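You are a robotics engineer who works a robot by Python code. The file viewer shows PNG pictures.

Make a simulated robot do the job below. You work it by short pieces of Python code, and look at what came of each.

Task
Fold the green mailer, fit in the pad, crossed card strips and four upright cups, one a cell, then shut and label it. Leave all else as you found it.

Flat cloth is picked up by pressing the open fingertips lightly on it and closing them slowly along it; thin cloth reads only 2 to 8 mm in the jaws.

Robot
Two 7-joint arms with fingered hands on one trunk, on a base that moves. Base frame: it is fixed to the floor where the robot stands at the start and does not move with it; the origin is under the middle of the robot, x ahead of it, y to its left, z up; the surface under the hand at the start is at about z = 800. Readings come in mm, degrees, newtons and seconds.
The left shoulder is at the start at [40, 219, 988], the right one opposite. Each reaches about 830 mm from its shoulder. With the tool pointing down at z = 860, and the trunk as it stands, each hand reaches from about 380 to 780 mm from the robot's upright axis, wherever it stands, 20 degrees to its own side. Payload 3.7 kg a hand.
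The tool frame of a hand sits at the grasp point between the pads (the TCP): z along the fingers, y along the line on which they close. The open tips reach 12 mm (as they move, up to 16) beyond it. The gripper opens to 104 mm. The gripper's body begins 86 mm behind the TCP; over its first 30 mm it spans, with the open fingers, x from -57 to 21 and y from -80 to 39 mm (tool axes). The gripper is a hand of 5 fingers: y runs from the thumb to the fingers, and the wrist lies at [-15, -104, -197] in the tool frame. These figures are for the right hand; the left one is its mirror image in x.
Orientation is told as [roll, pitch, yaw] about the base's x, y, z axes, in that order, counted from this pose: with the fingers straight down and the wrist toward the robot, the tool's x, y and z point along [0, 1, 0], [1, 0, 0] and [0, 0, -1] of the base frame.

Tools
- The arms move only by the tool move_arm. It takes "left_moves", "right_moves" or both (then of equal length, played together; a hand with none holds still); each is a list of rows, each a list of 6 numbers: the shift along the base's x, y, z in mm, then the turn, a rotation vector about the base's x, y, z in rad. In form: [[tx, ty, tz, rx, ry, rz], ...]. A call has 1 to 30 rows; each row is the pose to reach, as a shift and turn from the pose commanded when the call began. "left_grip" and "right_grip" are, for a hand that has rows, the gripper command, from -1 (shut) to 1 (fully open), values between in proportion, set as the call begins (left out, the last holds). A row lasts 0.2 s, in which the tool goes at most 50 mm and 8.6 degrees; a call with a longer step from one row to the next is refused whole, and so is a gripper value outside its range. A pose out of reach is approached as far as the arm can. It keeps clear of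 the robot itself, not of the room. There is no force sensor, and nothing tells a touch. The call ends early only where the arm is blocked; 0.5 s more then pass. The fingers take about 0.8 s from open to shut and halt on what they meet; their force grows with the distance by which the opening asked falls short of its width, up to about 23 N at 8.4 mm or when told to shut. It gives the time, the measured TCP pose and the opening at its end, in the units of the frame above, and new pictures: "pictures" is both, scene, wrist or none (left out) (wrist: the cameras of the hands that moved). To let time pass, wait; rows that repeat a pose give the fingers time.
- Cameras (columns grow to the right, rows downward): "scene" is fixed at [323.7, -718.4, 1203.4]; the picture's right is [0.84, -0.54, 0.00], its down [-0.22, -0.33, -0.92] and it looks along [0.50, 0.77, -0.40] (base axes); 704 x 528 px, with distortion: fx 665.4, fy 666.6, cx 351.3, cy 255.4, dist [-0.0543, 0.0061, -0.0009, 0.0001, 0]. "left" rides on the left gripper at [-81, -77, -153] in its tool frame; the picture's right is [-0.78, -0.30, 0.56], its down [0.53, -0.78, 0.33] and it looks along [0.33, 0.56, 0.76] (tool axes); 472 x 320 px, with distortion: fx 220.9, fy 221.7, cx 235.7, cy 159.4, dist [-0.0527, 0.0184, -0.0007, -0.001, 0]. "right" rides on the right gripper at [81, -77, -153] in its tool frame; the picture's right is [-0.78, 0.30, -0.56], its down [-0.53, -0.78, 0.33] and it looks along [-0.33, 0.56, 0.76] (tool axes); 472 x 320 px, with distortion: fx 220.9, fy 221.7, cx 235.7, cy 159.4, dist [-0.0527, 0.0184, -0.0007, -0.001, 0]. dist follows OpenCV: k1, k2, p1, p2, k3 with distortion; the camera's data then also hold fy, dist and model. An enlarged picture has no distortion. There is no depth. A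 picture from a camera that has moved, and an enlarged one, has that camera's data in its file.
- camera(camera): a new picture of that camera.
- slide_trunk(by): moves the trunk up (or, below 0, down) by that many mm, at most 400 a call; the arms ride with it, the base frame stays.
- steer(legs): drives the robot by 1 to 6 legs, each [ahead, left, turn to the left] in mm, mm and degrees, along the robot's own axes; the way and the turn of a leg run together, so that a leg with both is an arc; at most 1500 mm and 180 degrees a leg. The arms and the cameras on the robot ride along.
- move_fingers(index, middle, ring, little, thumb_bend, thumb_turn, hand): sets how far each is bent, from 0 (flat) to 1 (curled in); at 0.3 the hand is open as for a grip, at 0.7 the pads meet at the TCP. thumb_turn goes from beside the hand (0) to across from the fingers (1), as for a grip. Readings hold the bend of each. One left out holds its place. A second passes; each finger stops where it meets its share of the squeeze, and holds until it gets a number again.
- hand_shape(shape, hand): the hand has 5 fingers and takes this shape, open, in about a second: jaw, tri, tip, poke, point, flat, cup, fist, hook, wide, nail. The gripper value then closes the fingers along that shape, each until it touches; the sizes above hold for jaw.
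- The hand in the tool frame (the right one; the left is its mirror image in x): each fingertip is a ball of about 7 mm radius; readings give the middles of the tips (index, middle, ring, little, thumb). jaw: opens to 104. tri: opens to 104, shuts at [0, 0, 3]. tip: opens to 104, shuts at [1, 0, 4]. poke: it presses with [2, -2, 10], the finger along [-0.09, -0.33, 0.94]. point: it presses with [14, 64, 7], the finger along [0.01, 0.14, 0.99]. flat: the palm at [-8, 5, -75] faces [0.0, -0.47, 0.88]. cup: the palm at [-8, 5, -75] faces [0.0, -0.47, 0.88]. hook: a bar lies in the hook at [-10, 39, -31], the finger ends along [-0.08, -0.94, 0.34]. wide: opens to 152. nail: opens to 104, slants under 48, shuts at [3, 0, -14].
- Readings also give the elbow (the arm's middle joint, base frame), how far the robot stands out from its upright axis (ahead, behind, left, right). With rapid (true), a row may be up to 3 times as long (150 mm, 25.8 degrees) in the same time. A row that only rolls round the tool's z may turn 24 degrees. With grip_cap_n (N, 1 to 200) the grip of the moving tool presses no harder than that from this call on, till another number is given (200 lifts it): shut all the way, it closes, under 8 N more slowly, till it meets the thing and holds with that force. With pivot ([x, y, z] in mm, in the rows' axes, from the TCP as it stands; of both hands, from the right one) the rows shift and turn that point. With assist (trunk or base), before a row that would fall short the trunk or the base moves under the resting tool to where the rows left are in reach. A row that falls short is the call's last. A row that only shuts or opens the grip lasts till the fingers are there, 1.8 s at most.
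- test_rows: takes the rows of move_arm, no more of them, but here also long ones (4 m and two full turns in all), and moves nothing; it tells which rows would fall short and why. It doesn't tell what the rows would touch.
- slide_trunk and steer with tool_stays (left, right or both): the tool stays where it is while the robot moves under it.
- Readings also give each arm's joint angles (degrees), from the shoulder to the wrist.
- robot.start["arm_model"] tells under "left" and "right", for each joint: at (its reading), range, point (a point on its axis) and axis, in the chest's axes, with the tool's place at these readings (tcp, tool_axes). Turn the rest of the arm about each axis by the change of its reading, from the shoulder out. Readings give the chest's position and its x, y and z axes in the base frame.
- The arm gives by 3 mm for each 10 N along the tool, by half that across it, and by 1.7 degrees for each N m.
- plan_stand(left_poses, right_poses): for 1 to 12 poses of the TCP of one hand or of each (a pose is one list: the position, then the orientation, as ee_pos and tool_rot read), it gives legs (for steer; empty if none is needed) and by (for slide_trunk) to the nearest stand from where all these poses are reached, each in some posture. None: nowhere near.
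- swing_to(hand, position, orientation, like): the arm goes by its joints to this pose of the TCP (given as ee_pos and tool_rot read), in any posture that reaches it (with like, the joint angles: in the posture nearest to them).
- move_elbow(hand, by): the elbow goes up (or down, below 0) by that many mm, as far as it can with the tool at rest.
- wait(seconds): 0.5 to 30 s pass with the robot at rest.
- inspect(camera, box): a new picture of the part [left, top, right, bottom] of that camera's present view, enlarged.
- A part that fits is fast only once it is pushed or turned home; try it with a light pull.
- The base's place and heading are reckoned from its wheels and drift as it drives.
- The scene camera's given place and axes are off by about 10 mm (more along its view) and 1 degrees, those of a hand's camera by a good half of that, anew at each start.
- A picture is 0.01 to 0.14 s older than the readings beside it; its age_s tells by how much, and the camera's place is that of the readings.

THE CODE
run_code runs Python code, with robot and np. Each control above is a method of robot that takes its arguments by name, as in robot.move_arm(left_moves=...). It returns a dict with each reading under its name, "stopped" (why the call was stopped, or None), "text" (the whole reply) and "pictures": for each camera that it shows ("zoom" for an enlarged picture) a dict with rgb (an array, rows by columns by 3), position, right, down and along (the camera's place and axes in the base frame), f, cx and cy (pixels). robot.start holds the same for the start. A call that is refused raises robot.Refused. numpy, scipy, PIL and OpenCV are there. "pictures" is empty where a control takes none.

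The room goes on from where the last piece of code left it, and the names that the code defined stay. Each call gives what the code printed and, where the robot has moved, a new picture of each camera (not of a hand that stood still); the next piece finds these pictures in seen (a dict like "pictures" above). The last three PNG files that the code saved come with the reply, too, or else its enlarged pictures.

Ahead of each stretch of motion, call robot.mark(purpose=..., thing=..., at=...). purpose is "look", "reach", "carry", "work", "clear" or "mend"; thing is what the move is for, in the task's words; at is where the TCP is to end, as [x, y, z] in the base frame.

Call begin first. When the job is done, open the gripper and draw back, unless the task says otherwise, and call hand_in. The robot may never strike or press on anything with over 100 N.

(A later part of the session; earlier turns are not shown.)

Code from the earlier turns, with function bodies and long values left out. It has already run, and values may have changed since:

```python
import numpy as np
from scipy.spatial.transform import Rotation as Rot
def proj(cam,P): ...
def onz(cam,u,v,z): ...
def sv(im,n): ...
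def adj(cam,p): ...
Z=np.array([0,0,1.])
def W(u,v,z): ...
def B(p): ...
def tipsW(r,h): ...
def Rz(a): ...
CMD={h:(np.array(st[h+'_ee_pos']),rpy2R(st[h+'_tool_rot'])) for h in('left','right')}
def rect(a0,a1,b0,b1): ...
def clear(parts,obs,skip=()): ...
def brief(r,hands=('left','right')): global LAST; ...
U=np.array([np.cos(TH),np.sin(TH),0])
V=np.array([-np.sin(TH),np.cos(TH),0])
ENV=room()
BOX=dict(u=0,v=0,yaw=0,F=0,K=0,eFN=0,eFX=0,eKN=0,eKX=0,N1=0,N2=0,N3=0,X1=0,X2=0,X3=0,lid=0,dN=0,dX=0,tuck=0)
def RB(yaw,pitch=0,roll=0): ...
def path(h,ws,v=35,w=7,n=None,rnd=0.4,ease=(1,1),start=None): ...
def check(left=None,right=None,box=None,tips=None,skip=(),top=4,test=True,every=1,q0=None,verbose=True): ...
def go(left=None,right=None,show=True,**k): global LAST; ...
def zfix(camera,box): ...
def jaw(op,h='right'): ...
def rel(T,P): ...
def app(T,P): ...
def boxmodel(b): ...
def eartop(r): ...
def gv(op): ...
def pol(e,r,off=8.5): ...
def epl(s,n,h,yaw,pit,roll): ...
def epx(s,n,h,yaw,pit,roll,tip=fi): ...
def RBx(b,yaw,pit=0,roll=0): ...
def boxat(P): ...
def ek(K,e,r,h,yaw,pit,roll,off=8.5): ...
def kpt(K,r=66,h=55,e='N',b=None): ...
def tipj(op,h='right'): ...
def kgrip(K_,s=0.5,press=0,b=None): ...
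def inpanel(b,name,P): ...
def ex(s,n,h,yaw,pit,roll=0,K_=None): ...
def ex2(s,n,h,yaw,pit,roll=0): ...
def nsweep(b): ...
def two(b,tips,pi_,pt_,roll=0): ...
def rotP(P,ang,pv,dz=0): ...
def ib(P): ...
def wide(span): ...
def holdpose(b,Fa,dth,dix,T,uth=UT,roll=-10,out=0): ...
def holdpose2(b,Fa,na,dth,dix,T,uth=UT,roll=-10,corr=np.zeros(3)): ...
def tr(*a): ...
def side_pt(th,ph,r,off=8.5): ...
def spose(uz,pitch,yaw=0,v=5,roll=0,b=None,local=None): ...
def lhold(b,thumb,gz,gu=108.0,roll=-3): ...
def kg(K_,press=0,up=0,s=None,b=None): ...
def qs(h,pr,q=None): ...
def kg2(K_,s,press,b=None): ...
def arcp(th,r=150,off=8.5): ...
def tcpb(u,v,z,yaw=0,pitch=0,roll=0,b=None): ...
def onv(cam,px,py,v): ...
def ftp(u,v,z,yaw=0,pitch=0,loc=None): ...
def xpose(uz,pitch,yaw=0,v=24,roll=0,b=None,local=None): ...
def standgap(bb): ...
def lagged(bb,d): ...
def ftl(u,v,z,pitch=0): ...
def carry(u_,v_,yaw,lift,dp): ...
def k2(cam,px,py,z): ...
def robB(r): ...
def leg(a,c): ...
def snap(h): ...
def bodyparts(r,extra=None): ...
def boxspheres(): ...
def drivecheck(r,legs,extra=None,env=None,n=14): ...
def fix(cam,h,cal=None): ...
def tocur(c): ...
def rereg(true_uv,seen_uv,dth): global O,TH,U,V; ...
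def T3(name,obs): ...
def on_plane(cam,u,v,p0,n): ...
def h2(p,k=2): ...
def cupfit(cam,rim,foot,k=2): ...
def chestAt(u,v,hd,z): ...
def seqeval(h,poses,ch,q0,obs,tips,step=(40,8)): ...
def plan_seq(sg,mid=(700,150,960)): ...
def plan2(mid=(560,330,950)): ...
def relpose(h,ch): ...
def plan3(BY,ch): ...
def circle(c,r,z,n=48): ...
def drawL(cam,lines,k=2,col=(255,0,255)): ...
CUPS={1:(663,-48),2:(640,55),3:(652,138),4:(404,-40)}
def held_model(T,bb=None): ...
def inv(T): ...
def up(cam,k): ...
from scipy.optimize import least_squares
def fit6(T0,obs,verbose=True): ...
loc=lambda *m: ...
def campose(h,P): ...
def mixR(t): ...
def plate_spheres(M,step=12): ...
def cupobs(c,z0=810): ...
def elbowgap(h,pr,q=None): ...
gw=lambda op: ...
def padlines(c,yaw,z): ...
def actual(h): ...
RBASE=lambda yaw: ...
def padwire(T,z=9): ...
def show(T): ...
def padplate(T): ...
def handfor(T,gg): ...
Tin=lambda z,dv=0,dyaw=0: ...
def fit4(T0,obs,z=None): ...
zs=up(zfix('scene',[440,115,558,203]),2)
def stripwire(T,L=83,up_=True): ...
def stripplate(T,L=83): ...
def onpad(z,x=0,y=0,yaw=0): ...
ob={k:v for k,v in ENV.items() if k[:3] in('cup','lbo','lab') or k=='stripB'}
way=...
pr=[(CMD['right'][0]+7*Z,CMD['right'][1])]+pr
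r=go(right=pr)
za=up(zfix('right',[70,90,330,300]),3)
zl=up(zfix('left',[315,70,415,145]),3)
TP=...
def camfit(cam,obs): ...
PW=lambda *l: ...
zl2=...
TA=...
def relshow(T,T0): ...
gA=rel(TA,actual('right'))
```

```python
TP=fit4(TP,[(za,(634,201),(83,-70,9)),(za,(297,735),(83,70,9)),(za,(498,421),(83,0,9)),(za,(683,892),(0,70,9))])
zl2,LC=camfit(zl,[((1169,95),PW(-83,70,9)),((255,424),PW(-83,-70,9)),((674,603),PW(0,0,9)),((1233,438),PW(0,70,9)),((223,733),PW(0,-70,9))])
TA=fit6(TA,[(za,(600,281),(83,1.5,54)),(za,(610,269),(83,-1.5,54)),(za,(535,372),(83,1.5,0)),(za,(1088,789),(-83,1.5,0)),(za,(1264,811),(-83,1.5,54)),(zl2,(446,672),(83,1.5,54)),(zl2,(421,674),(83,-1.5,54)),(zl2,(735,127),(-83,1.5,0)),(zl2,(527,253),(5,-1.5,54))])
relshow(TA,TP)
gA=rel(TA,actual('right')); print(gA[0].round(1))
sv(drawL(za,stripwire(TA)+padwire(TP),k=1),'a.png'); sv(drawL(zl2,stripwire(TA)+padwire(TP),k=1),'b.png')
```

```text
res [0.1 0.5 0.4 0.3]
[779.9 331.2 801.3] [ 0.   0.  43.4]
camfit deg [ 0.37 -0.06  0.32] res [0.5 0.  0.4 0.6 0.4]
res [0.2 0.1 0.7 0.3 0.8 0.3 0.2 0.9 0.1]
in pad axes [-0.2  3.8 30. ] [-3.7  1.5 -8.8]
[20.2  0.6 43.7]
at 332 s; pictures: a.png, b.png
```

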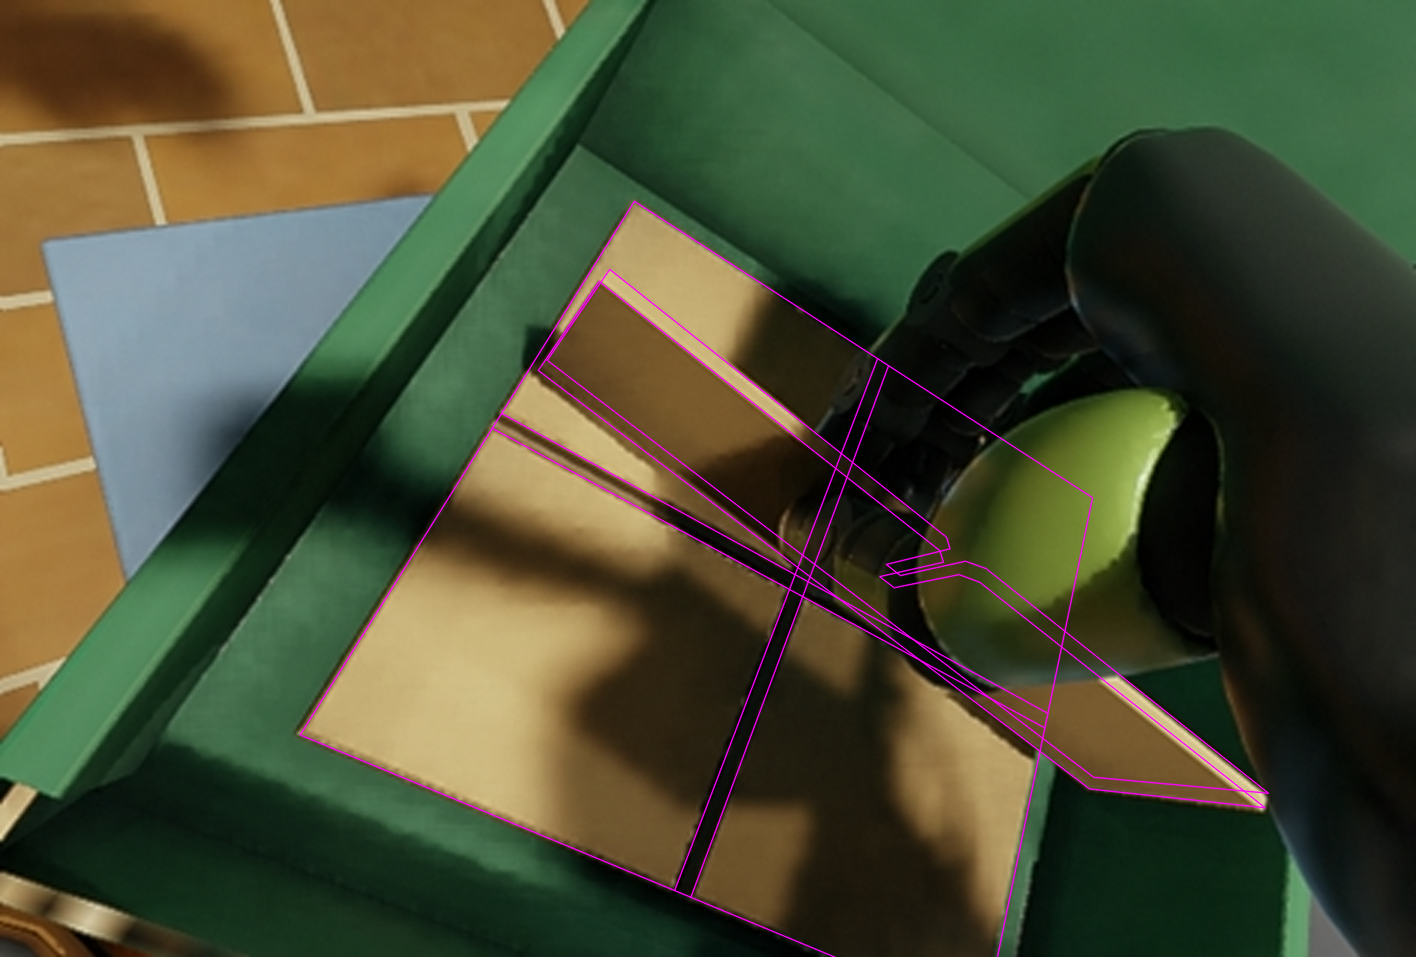

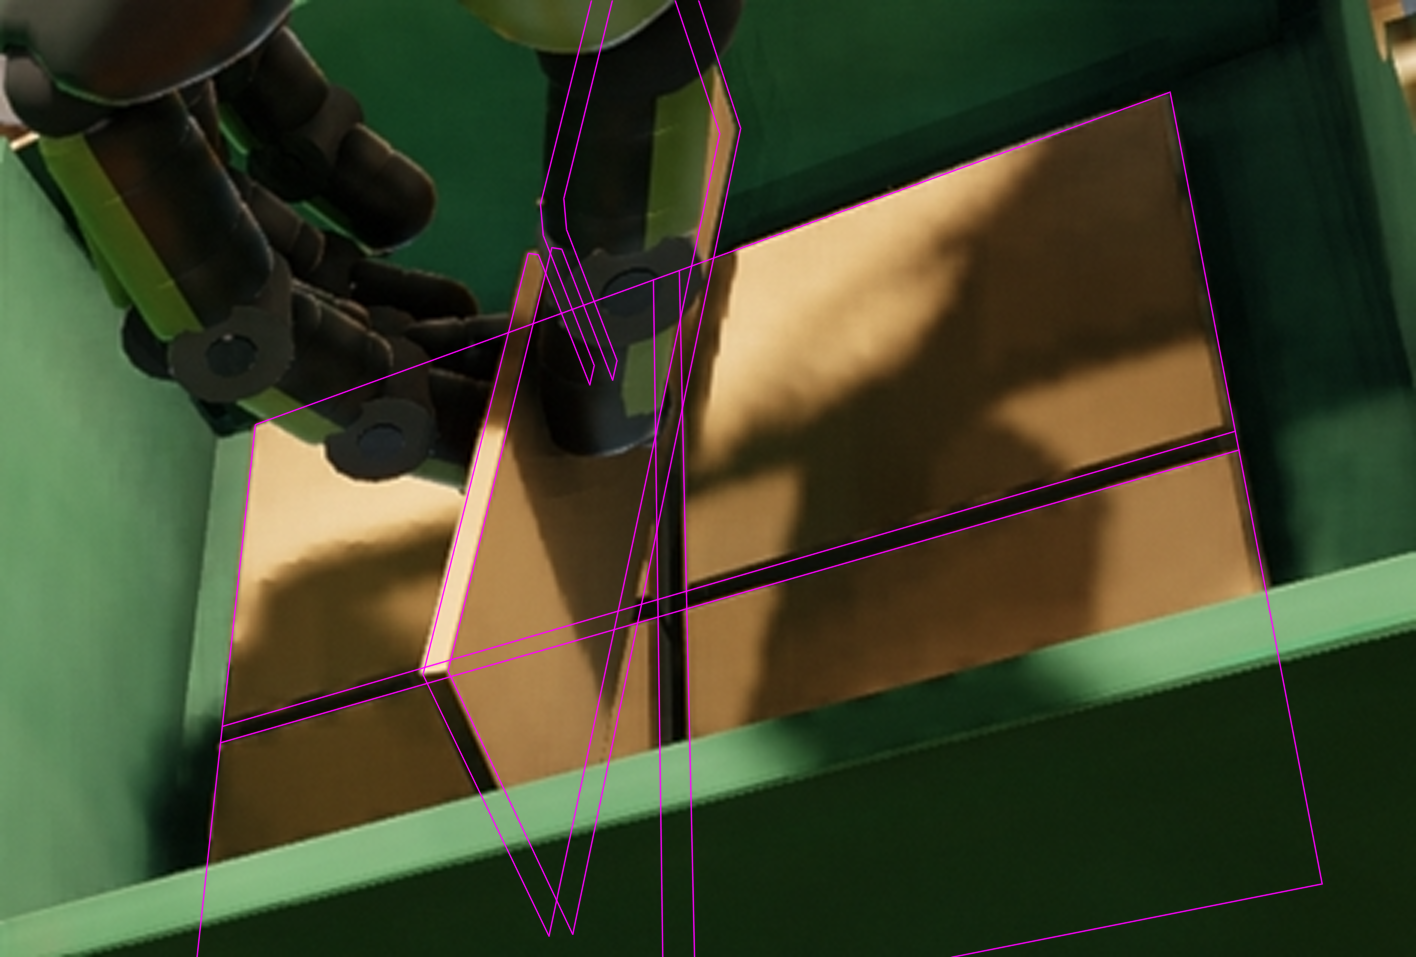

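```python
def lagof(h): a=actual(h); return a[0]-CMD[h][0],a[1]@CMD[h][1].T
def comp(P,h='right',k=1.0):
    dl,dR=lagof(h); return P[0]-k*dl,Rot.from_rotvec(-k*Rot.from_matrix(dR).as_rotvec()).as_matrix()@P[1]
T=onpad(14); T=(T[0],T[1]@Rot.from_euler('y',1.0,degrees=True).as_matrix())
pr=path('right',[comp(handfor(T,gA))],v=10,w=3.5)
wl,q=check(right=pr,box=BOX,top=3,test=False)
r=go(right=pr); print(r['right_fingertips'])
TA=app(actual('right'),inv(gA)); relshow(TA,TP)
za=up(zfix('right',[70,90,330,300]),3); zl=adj(up(zfix('left',[315,70,415,145]),3),np.r_[0,0,0,LC])
sv(drawL(za,stripwire(TA)+padwire(TP),k=1),'a.png'); sv(drawL(zl,stripwire(TA)+padwire(TP),k=1),'b.png')
```

```text
5 rows; closest: [(34.7, 'r:ring', 'lid', 4), (35.2, 'r:ring', 'K', 4), (37.2, 'r:palm', 'lid', 4)]
  arm: [(181.2, 'l:index', 'r:cam', 0), (184.4, 'l:index_tip', 'r:cam', 0)]
   right q [32, 43, -47, 119, 32, -80, 48] elbow [423. 341. 996.]
t 333.3 stopped: None robot [996.8, 897.5, -27.1] chest [1000.1, 896.1, 1192.2]
  right B [795.4 347.  860. ] rpyB [  3.4   4.3 -37.7] open 0.1 q [32, 43, -46, 120, 32, -81, 49] elbowB [423. 343. 996.]
   right lag [0.2 2.5 2.9] deg 0.4 tipsB [[803.4, 346.9, 857.5], [792.9, 337.5, 859.4], [791.2, 316.1, 857.3], [783.9, 302.4, 868.0], [791.4, 353.0, 857.3]]
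[[4.7, 6.5, 2.3], [-9.1, 3.8, -0.2], [-27.1, 15.7, -0.1], [-41.7, 17.5, -11.8], [2.1, -6.7, 3.3]]
in pad axes [ 1.   0.5 15.4] [ 0.3  1.3 -0.2]
at 333 s; pictures: scene, right, a.png, b.png
```

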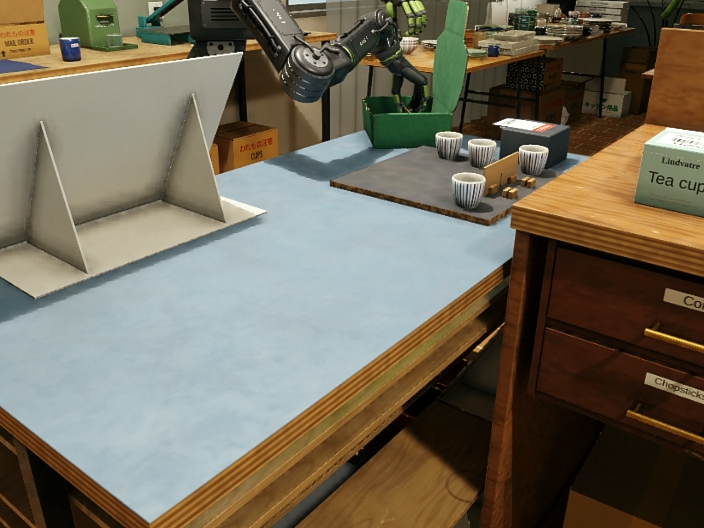

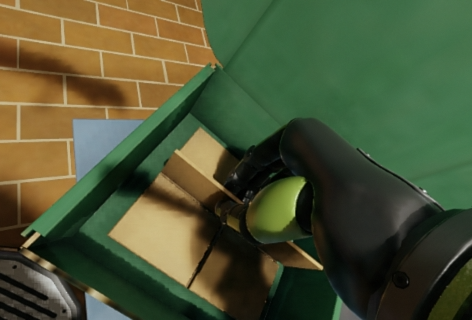

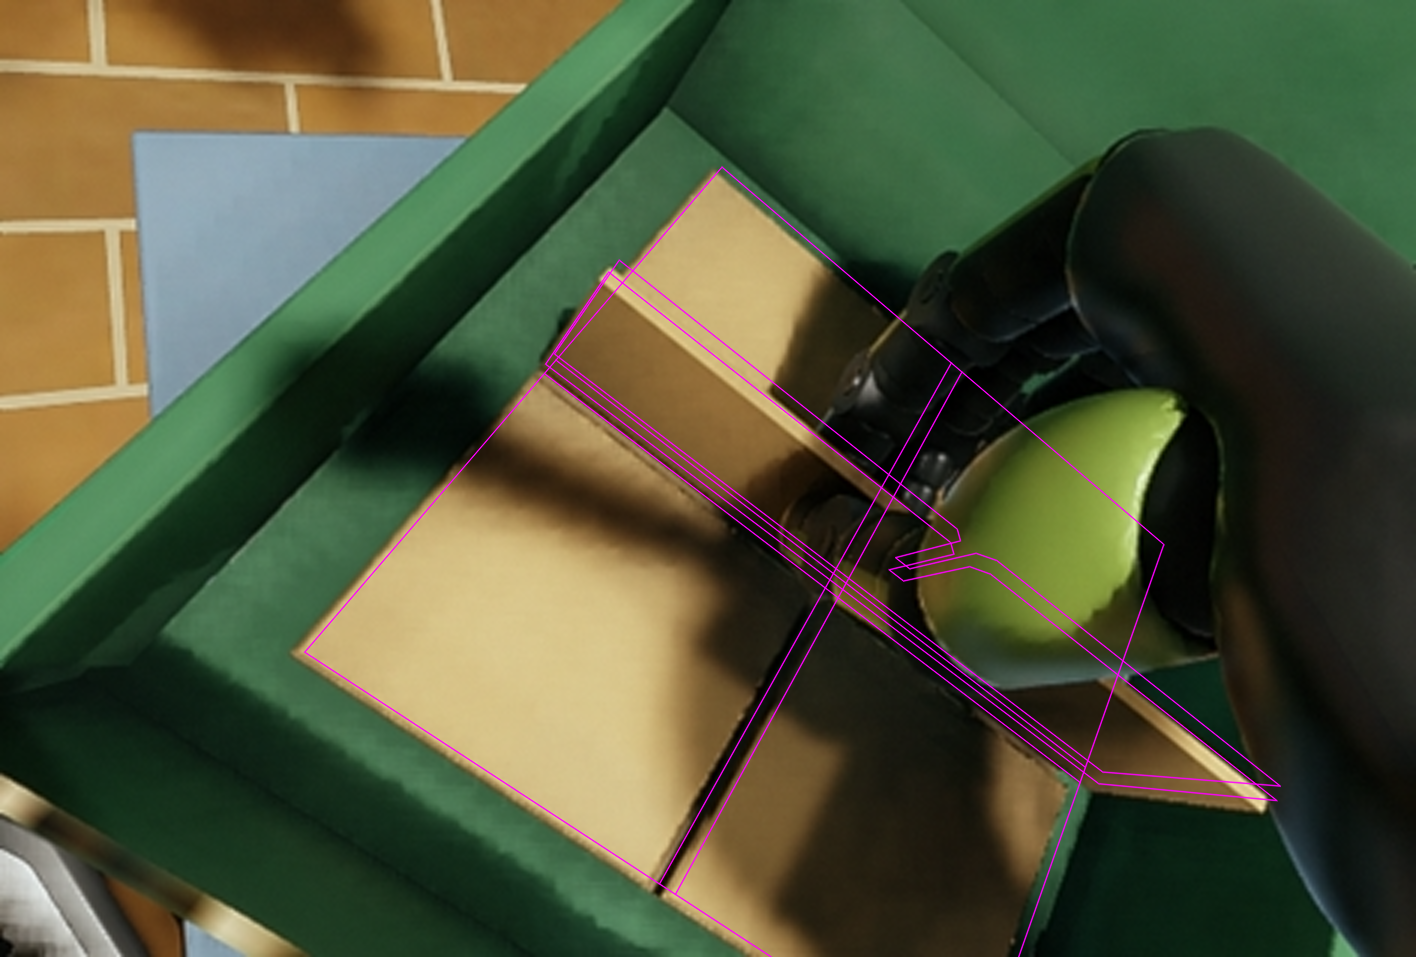

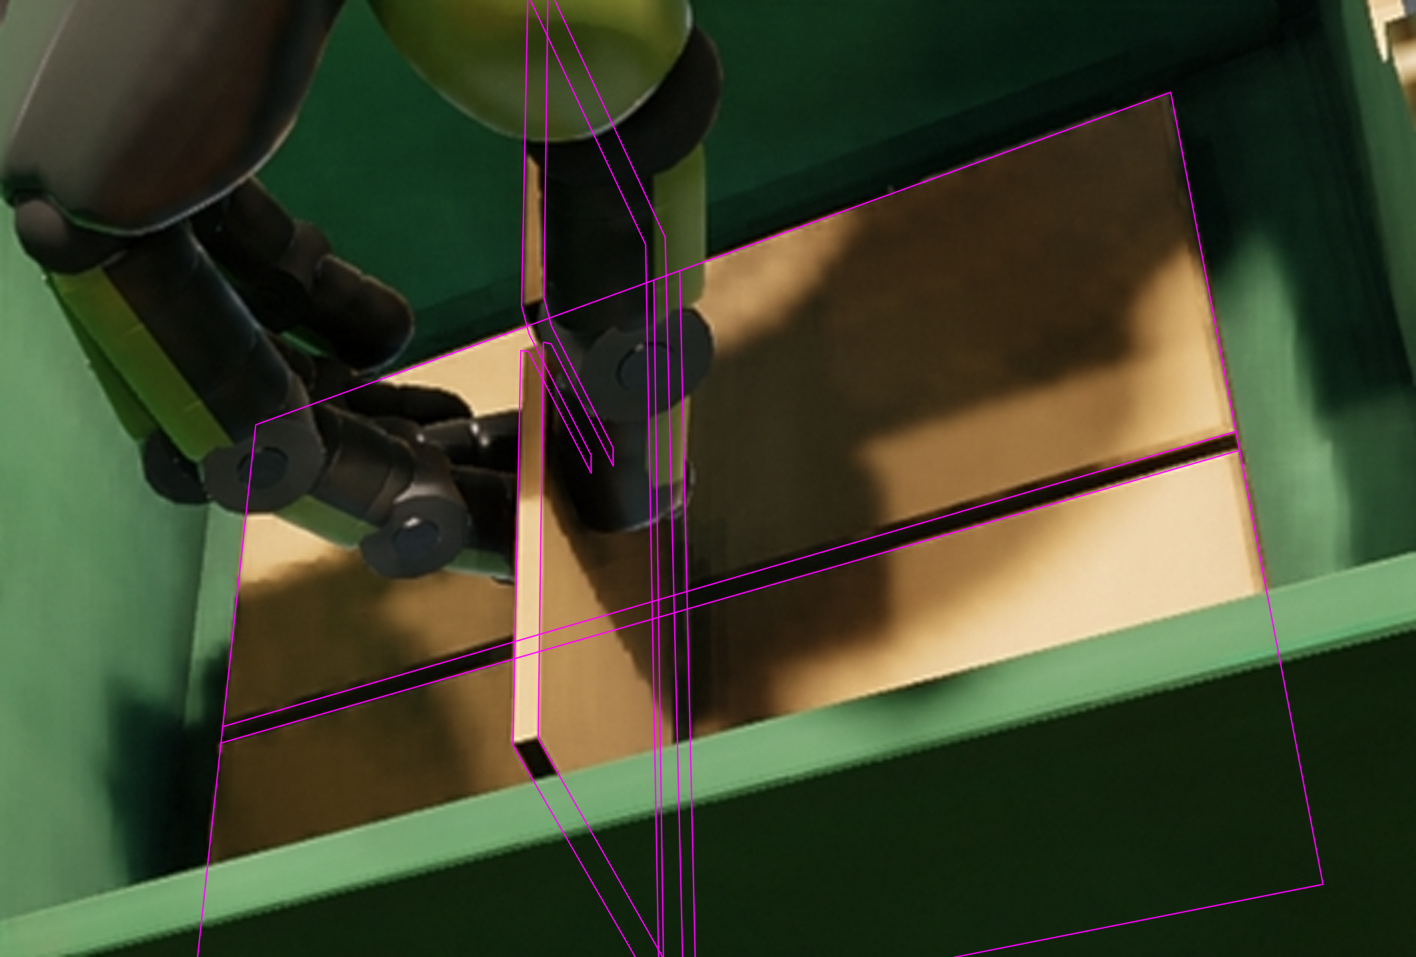

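```python
Ry=lambda a: Rot.from_euler('y',a,degrees=True).as_matrix()
Ts=[(onpad(z)[0],onpad(z)[1]@Ry(a)) for z,a in((12.5,1.1),(9.5,0.8),(6.5,0.4),(3.5,0.1),(1.5,0),(1.5,0))]
pr=[comp(handfor(T,gA)) for T in Ts]
robot.mark(purpose='work',thing='card strip',at=[float(x) for x in pr[-1][0]])
r=go(right=pr); print(r['right_fingertips'])
TA=app(actual('right'),inv(gA)); relshow(TA,TP)
za=up(zfix('right',[70,90,330,300]),3); zl=adj(up(zfix('left',[315,70,415,145]),3),np.r_[0,0,0,LC])
sv(za['rgb'],'a.png'); sv(drawL(zl,stripwire(onpad(3))+padwire(TP),k=1),'b.png')
```

```text
t 334.7 stopped: None robot [996.8, 897.5, -27.1] chest [999.7, 896.7, 1192.3]
  right B [794.2 345.6 846.8] rpyB [  4.8   3.3 -37. ] open 0.1 q [30, 44, -46, 119, 32, -77, 48] elbowB [412. 349. 992.]
   right lag [0.2 2.7 3.1] deg 0.4 tipsB [[802.1, 346.0, 845.6], [791.5, 335.8, 846.4], [790.3, 314.7, 843.7], [782.9, 300.9, 854.0], [790.1, 351.6, 844.1]]
[[5.0, 6.2, 1.3], [-9.4, 3.8, -0.6], [-27.1, 15.7, -0.1], [-41.7, 17.5, -11.8], [2.1, -6.7, 3.3]]
in pad axes [ 0.4 -0.4  1.7] [-0.5 -0.3  0.4]
at 335 s; pictures: scene, right, a.png, b.png
```

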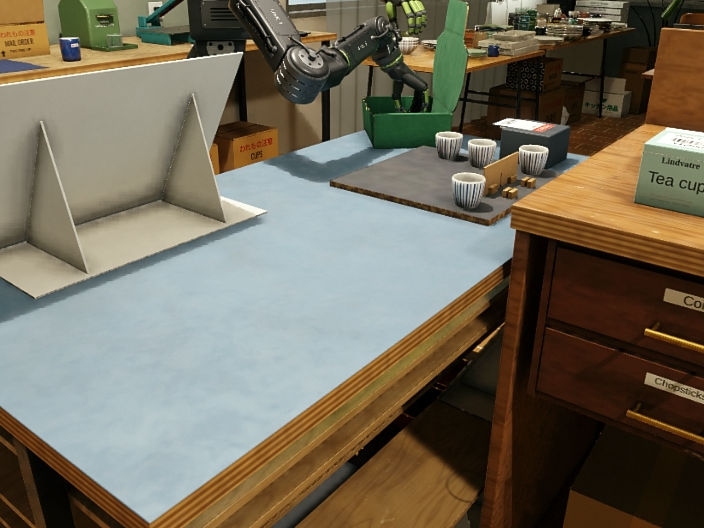

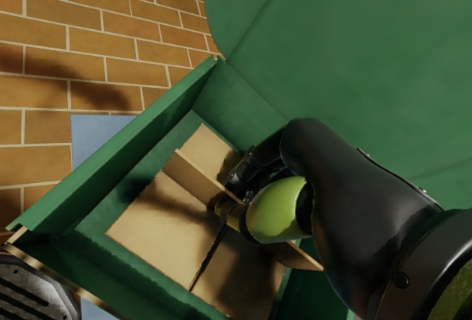

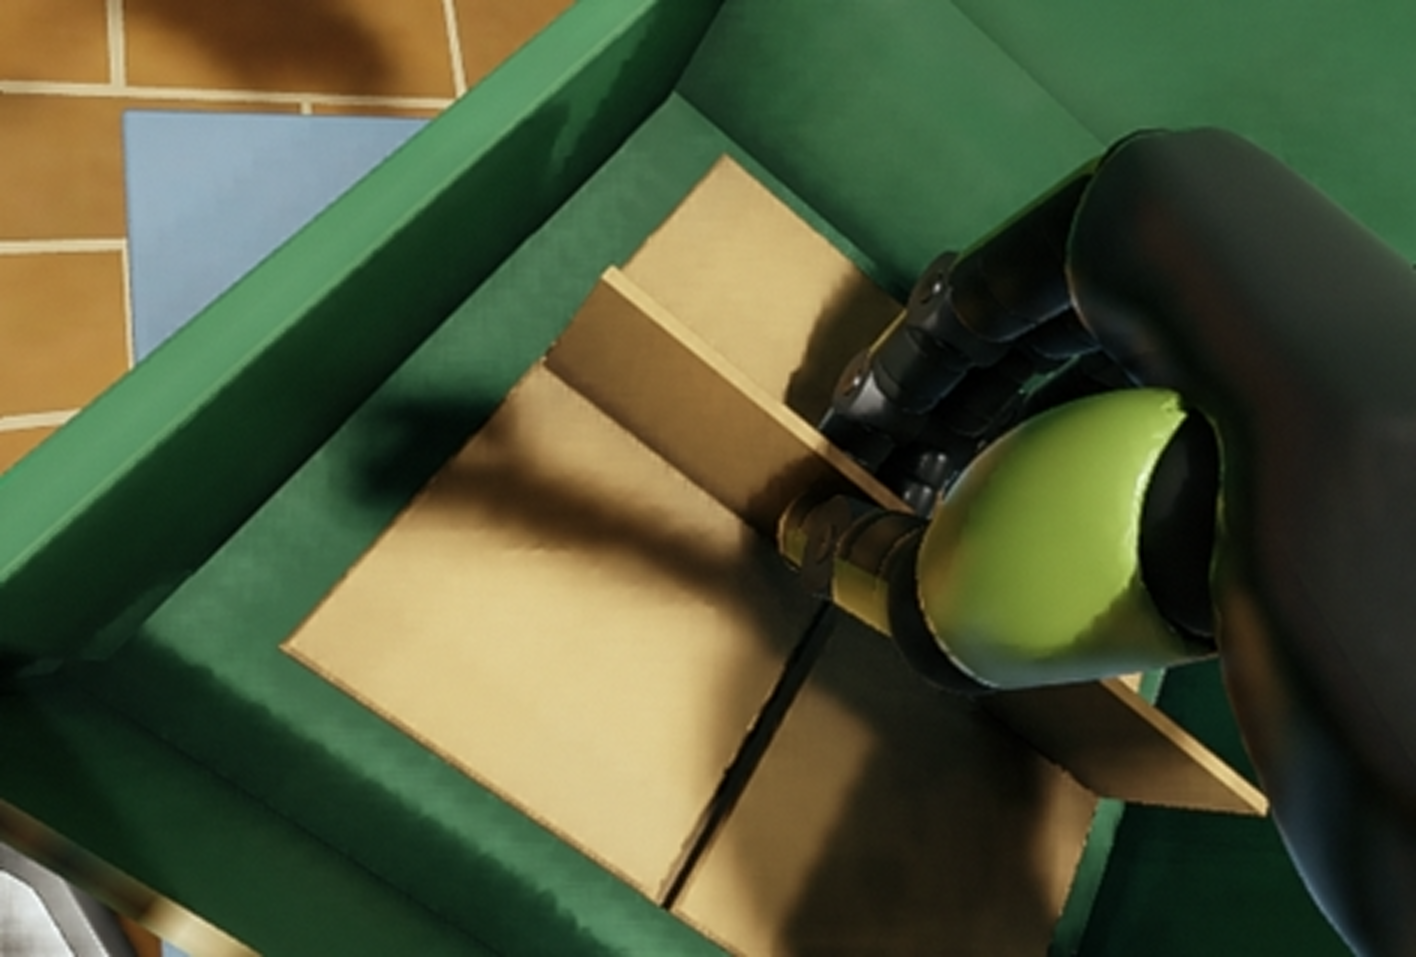

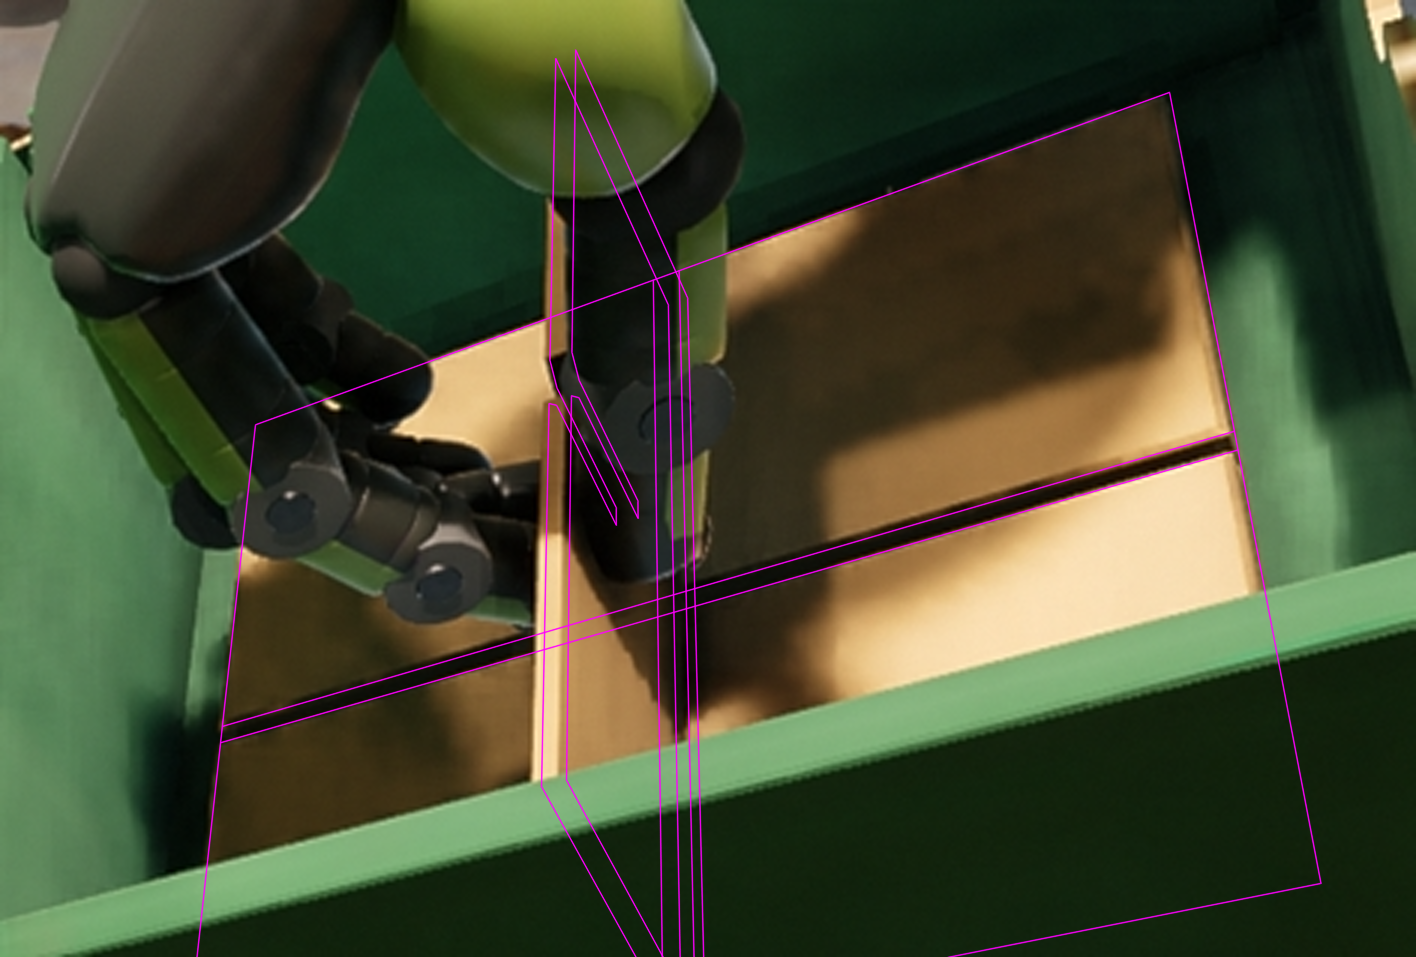

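```python
c0=CMD['right']
pr=[c0,c0,c0]+path('right',[(c0[0]+30*Z,c0[1]),(c0[0]+62*Z+W(-8,-8,0)-W(0,0,0),RB(-45,0,0))],v=25)
robot.mark(purpose='clear',thing='card strip',at=[float(x) for x in pr[-1][0]])
r=go(right=pr,right_grip=gw(20)); print(r['right_fingertips'])
za=up(zfix('right',[70,100,300,310]),3); zl=adj(up(zfix('left',[315,70,415,145]),3),np.r_[0,0,0,LC])
sv(za['rgb'],'a.png'); sv(drawL(zl,stripwire(onpad(3))+padwire(TP),k=1),'b.png')
```

```text
t 337.8 stopped: None robot [996.8, 897.5, -27.1] chest [1000.1, 896.1, 1192.2]
  right B [786.1 337.3 910.7] rpyB [  0.2   0.  -45.1] open 21.1 q [36, 42, -45, 127, 28, -93, 56] elbowB [ 432.  333. 1002.]
   right lag [0.2 2.4 5. ] deg 0.2 tipsB [[802.3, 329.4, 906.5], [790.1, 317.1, 908.0], [780.4, 305.6, 910.5], [770.5, 293.6, 922.4], [773.8, 350.3, 907.4]]
[[5.9, 17.0, 4.2], [-11.4, 17.1, 2.7], [-26.4, 18.4, 0.1], [-41.9, 19.9, -11.8], [0.4, -17.9, 3.3]]
at 338 s; pictures: scene, right, a.png, b.png
```

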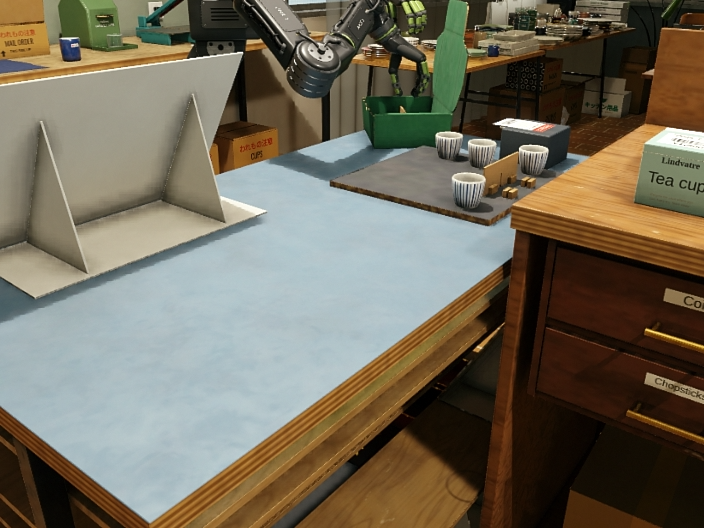

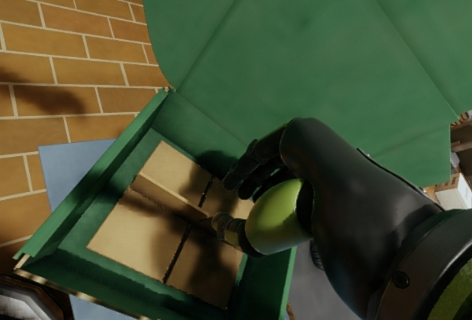

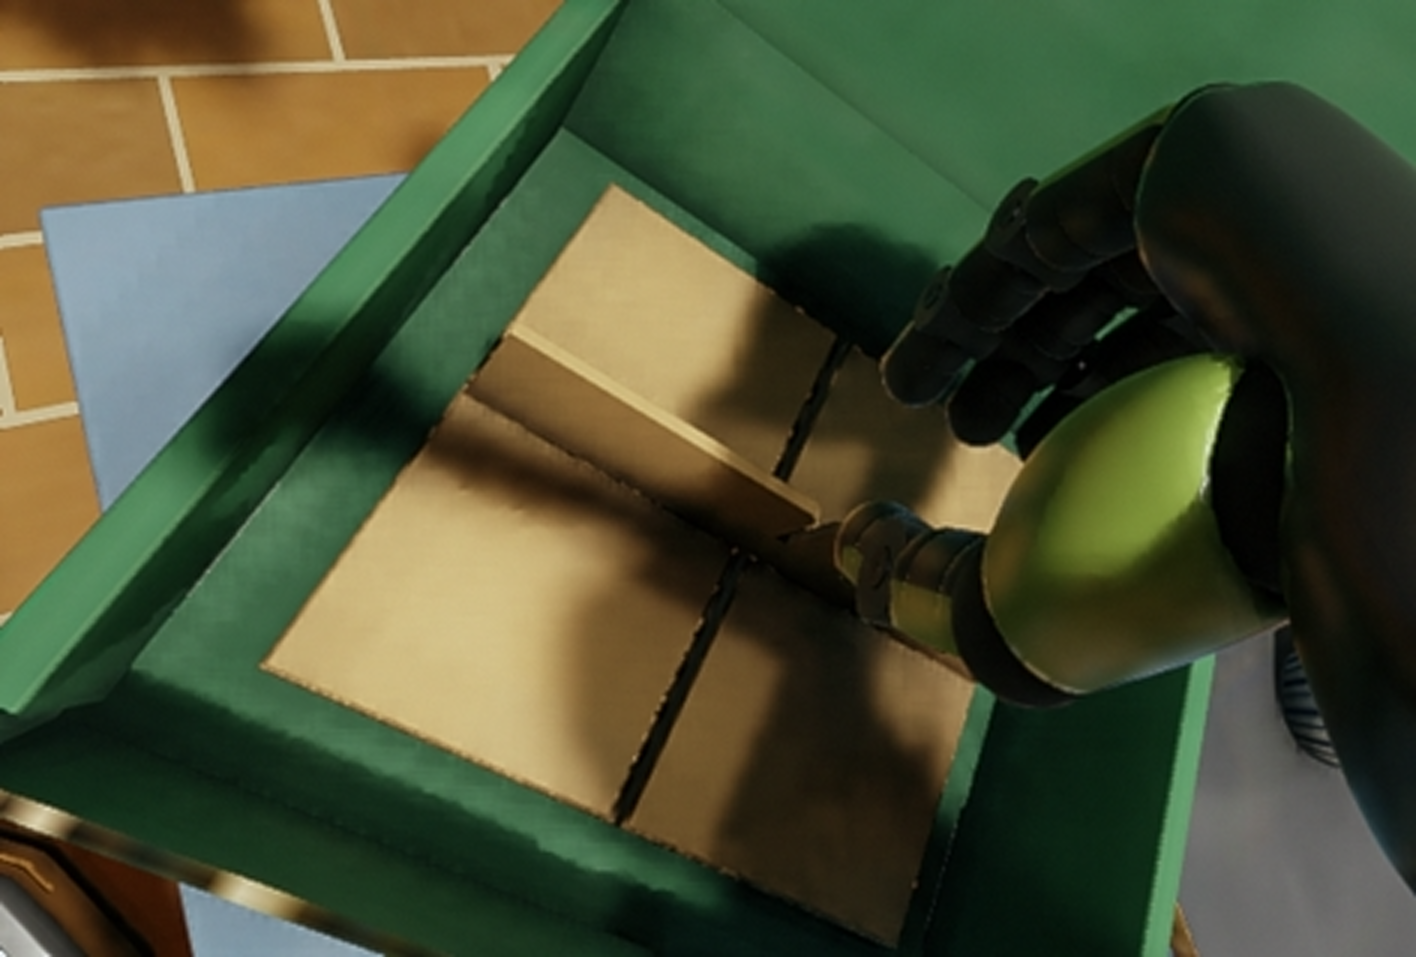

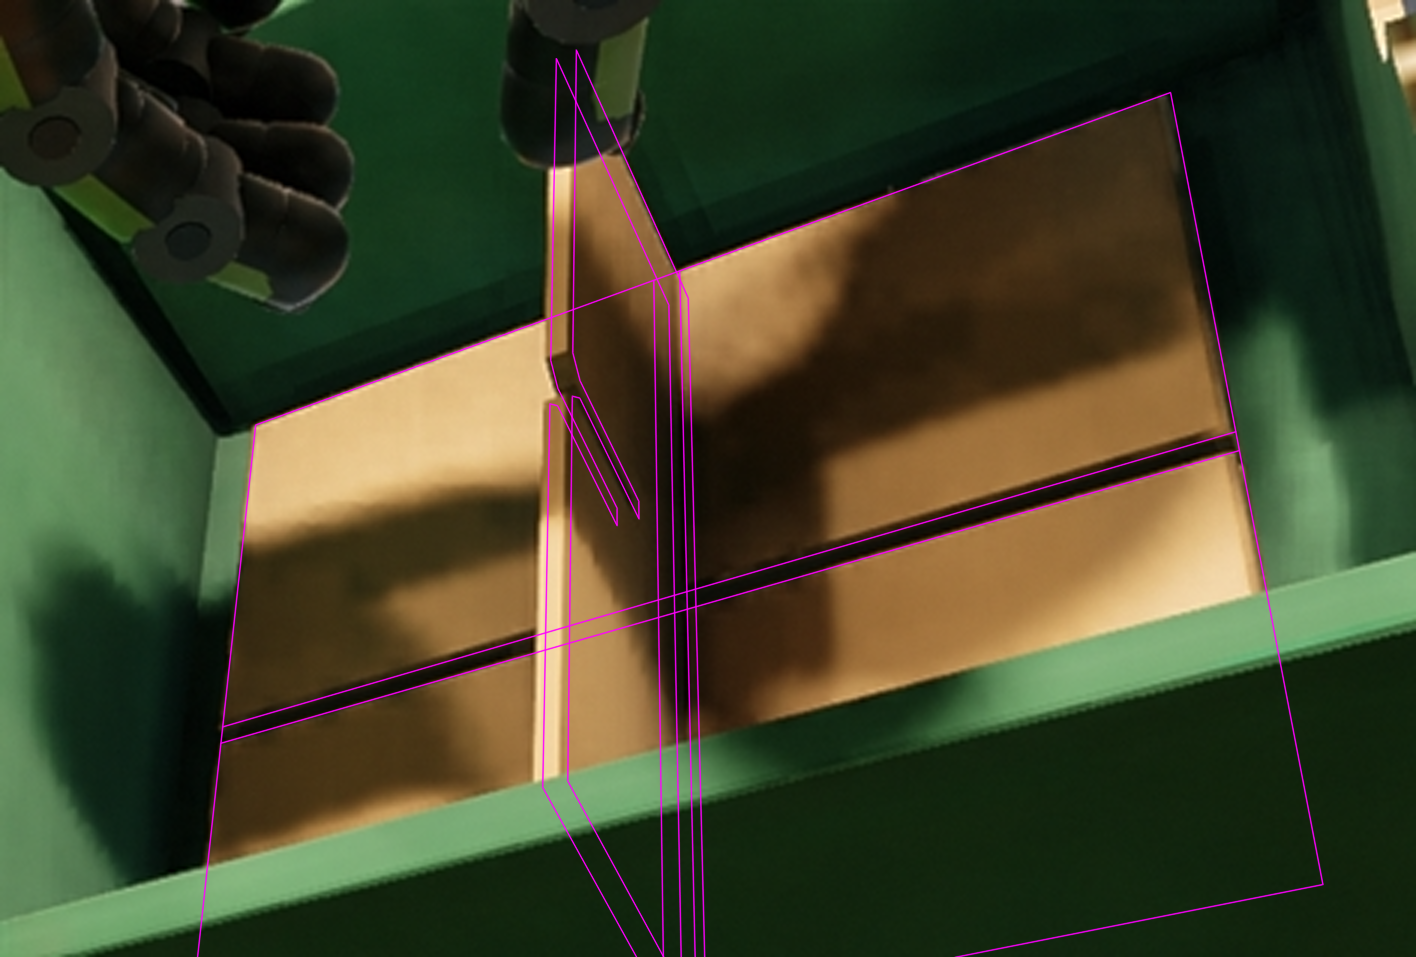

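```python
ENV['stripA']=stripplate(onpad(3))['strip']
GB=(W(533.2-21-1,-42.0-1.6,853.5),RB(-90))
pr=path('right',[(W(630,180,912),RB(-72)),(W(513,-36,900),RB(-90)),(GB[0]+25*Z,GB[1]),(GB[0]+14*Z,GB[1])],v=45)+[(GB[0]+5*Z,GB[1]),GB]
wl,q=check(right=pr,box=BOX,tips={'right':jaw(20)},top=4); print(elbowgap('right',pr))
robot.mark(purpose='reach',thing='card strip',at=[float(x) for x in GB[0]])
r=go(right=pr); print(r['right_fingertips'])
za=up(zfix('right',[110,90,330,260]),3); sv(za['rgb'],'b.png')
zc=up(zfix('right',[0,60,200,320]),2); sv(drawL(zc,[circle(CUPS[k],29.3,858.5) for k in CUPS],k=1),'c.png')
```

```text
15 rows; closest: [(6.8, 'r:thumb_tip', 'stripB', 12), (10.3, 'r:thumb', 'stripB', 13), (10.7, 'r:index_tip', 'stripB', 12), (10.7, 'r:middle_tip', 'stripB', 12)]
  arm: [(70.0, 'r:cam', 'dN', 7), (78.7, 'r:upper', 'stand', 8), (197.4, 'l:index', 'r:cam', 0)]
   right q [35, 60, -26, 61, 41, -58, 39] elbow [ 355.  318. 1066.]
   ['every row is in reach']
[(177, 1008), (147, 1022), (120, 1038), (98, 1057), (84, 1076), (77, 1091), (75, 1101), (76, 1102), (79, 1098), (86, 1091), (99, 1084), (113, 1076), (116, 1071), (118, 1068), (118, 1066)]
t 341.8 stopped: None robot [996.8, 897.5, -27.1] chest [1000.6, 894.9, 1188.8]
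  right B [509.9 -44.6 856.7] rpyB [ -0.3   0.2 -89.7] open 21.1 q [35, 61, -26, 62, 41, -59, 39] elbowB [ 349.  317. 1069.]
   right lag [-1.3 -1.   3.2] deg 0.5 tipsB [[515.8, -61.6, 852.4], [498.5, -61.8, 854.0], [483.6, -63.1, 856.7], [468.1, -64.8, 868.6], [510.2, -26.7, 853.5]]
[[5.9, 17.0, 4.2], [-11.4, 17.1, 2.7], [-26.4, 18.4, 0.1], [-41.9, 19.9, -11.8], [0.4, -17.9, 3.3]]
at 342 s; pictures: scene, right, b.png, c.png
```

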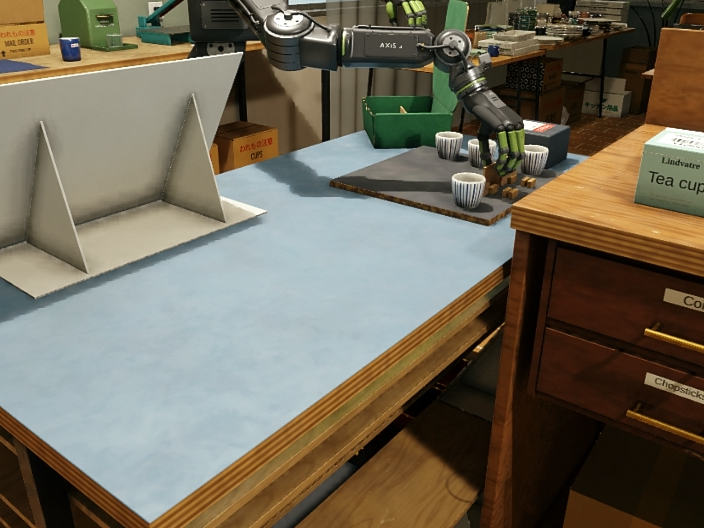

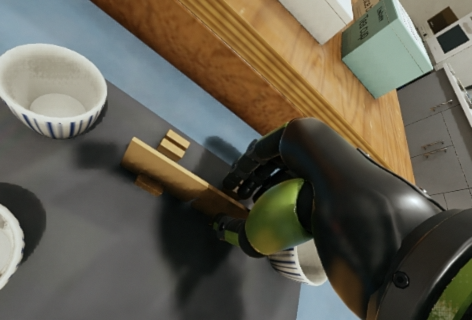

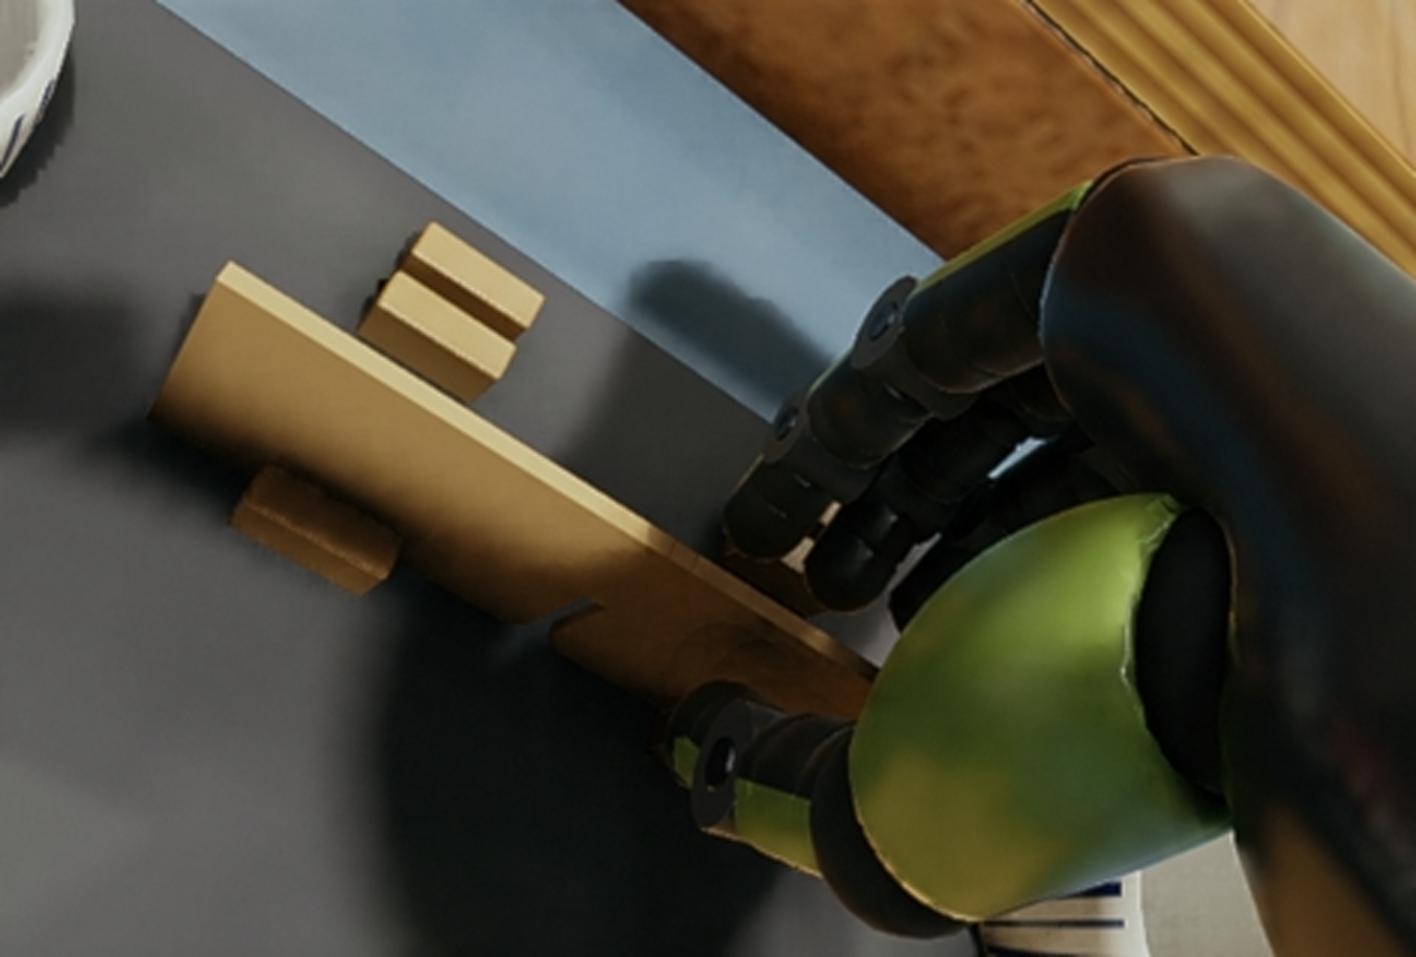

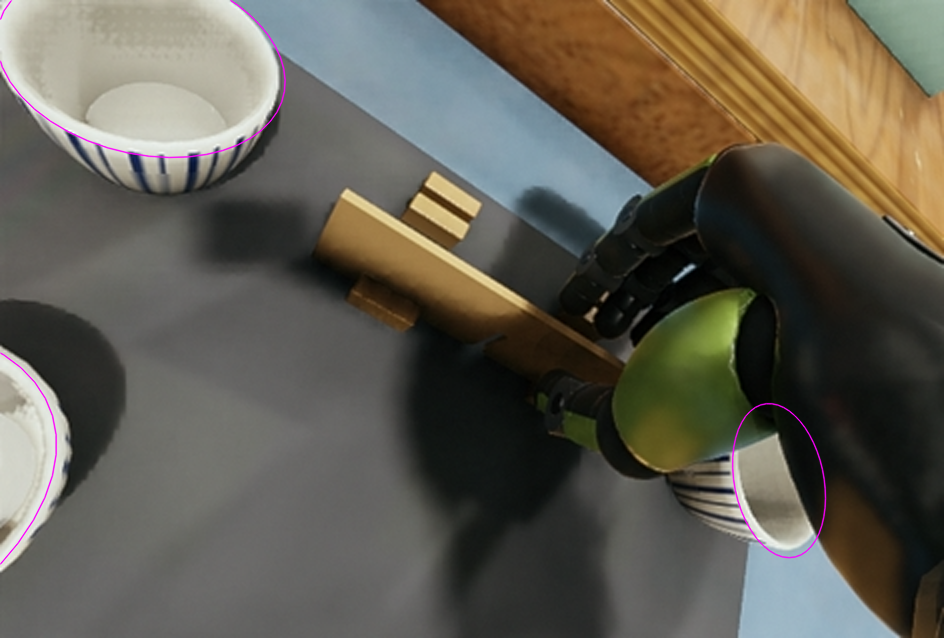

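```python
print('B top',[B(onz(za,*p,863.8)).round(1).tolist() for p in [(217,276),(230,260),(668,556),(876,674)]],'B bottom',B(onz(za,148,416,809.8)).round(1))
r=go(right=[(CMD['right'][0]+2.0*U+3.2*V-1.5*Z,CMD['right'][1])])
r=robot.move_fingers(index=0.76,middle=0.75,thumb_bend=0.76,hand='right'); brief(r,['right']); print(r['right_fingertips'],r['right_bend'],B(tipsW(r,'right')).round(1).tolist())
za=up(zfix('right',[110,90,330,260]),3); sv(za['rgb'],'b.png')
zs=up(zfix('scene',[440,115,558,203]),2); sv(zs['rgb'],'a.png')
```

```text
B top [[603.8, -40.9, 863.8], [603.8, -43.7, 863.8], [535.0, -40.7, 863.8], [496.4, -42.2, 863.8]] B bottom [603.8 -40.9 809.8]
t 342.4 stopped: None robot [996.8, 897.5, -27.1] chest [1000.5, 895.0, 1188.8]
  right B [513.1 -41.4 855.5] rpyB [ -0.2   0.2 -89.7] open 21.1 q [34, 61, -26, 64, 41, -60, 40] elbowB [ 349.  320. 1065.]
   right lag [-0.1 -1.   3.5] deg 0.4 tipsB [[519.1, -58.3, 851.2], [501.8, -58.5, 852.8], [486.8, -59.9, 855.4], [471.4, -61.5, 867.4], [513.4, -23.4, 852.3]]
t 343.7 stopped: None robot [996.8, 897.5, -27.1] chest [1000.4, 895.1, 1188.8]
  right B [512.9 -41.2 855.3] rpyB [ -0.3   0.3 -89.6] open 0.1 q [34, 61, -26, 64, 41, -60, 40] elbowB [ 349.  317. 1068.]
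[[6.3, 7.0, 0.6], [-8.9, 7.5, -2.2], [-26.4, 18.4, 0.1], [-41.9, 19.9, -11.8], [3.6, -7.0, 2.1]] [0.71, 0.72, 0.62, 0.62, 0.72, 1.0] [[519.2, -48.1, 854.6], [504.0, -48.7, 857.5], [486.6, -59.7, 855.2], [471.2, -61.4, 867.2], [516.4, -34.1, 853.2]]
at 344 s; pictures: scene, right, b.png, a.png
```

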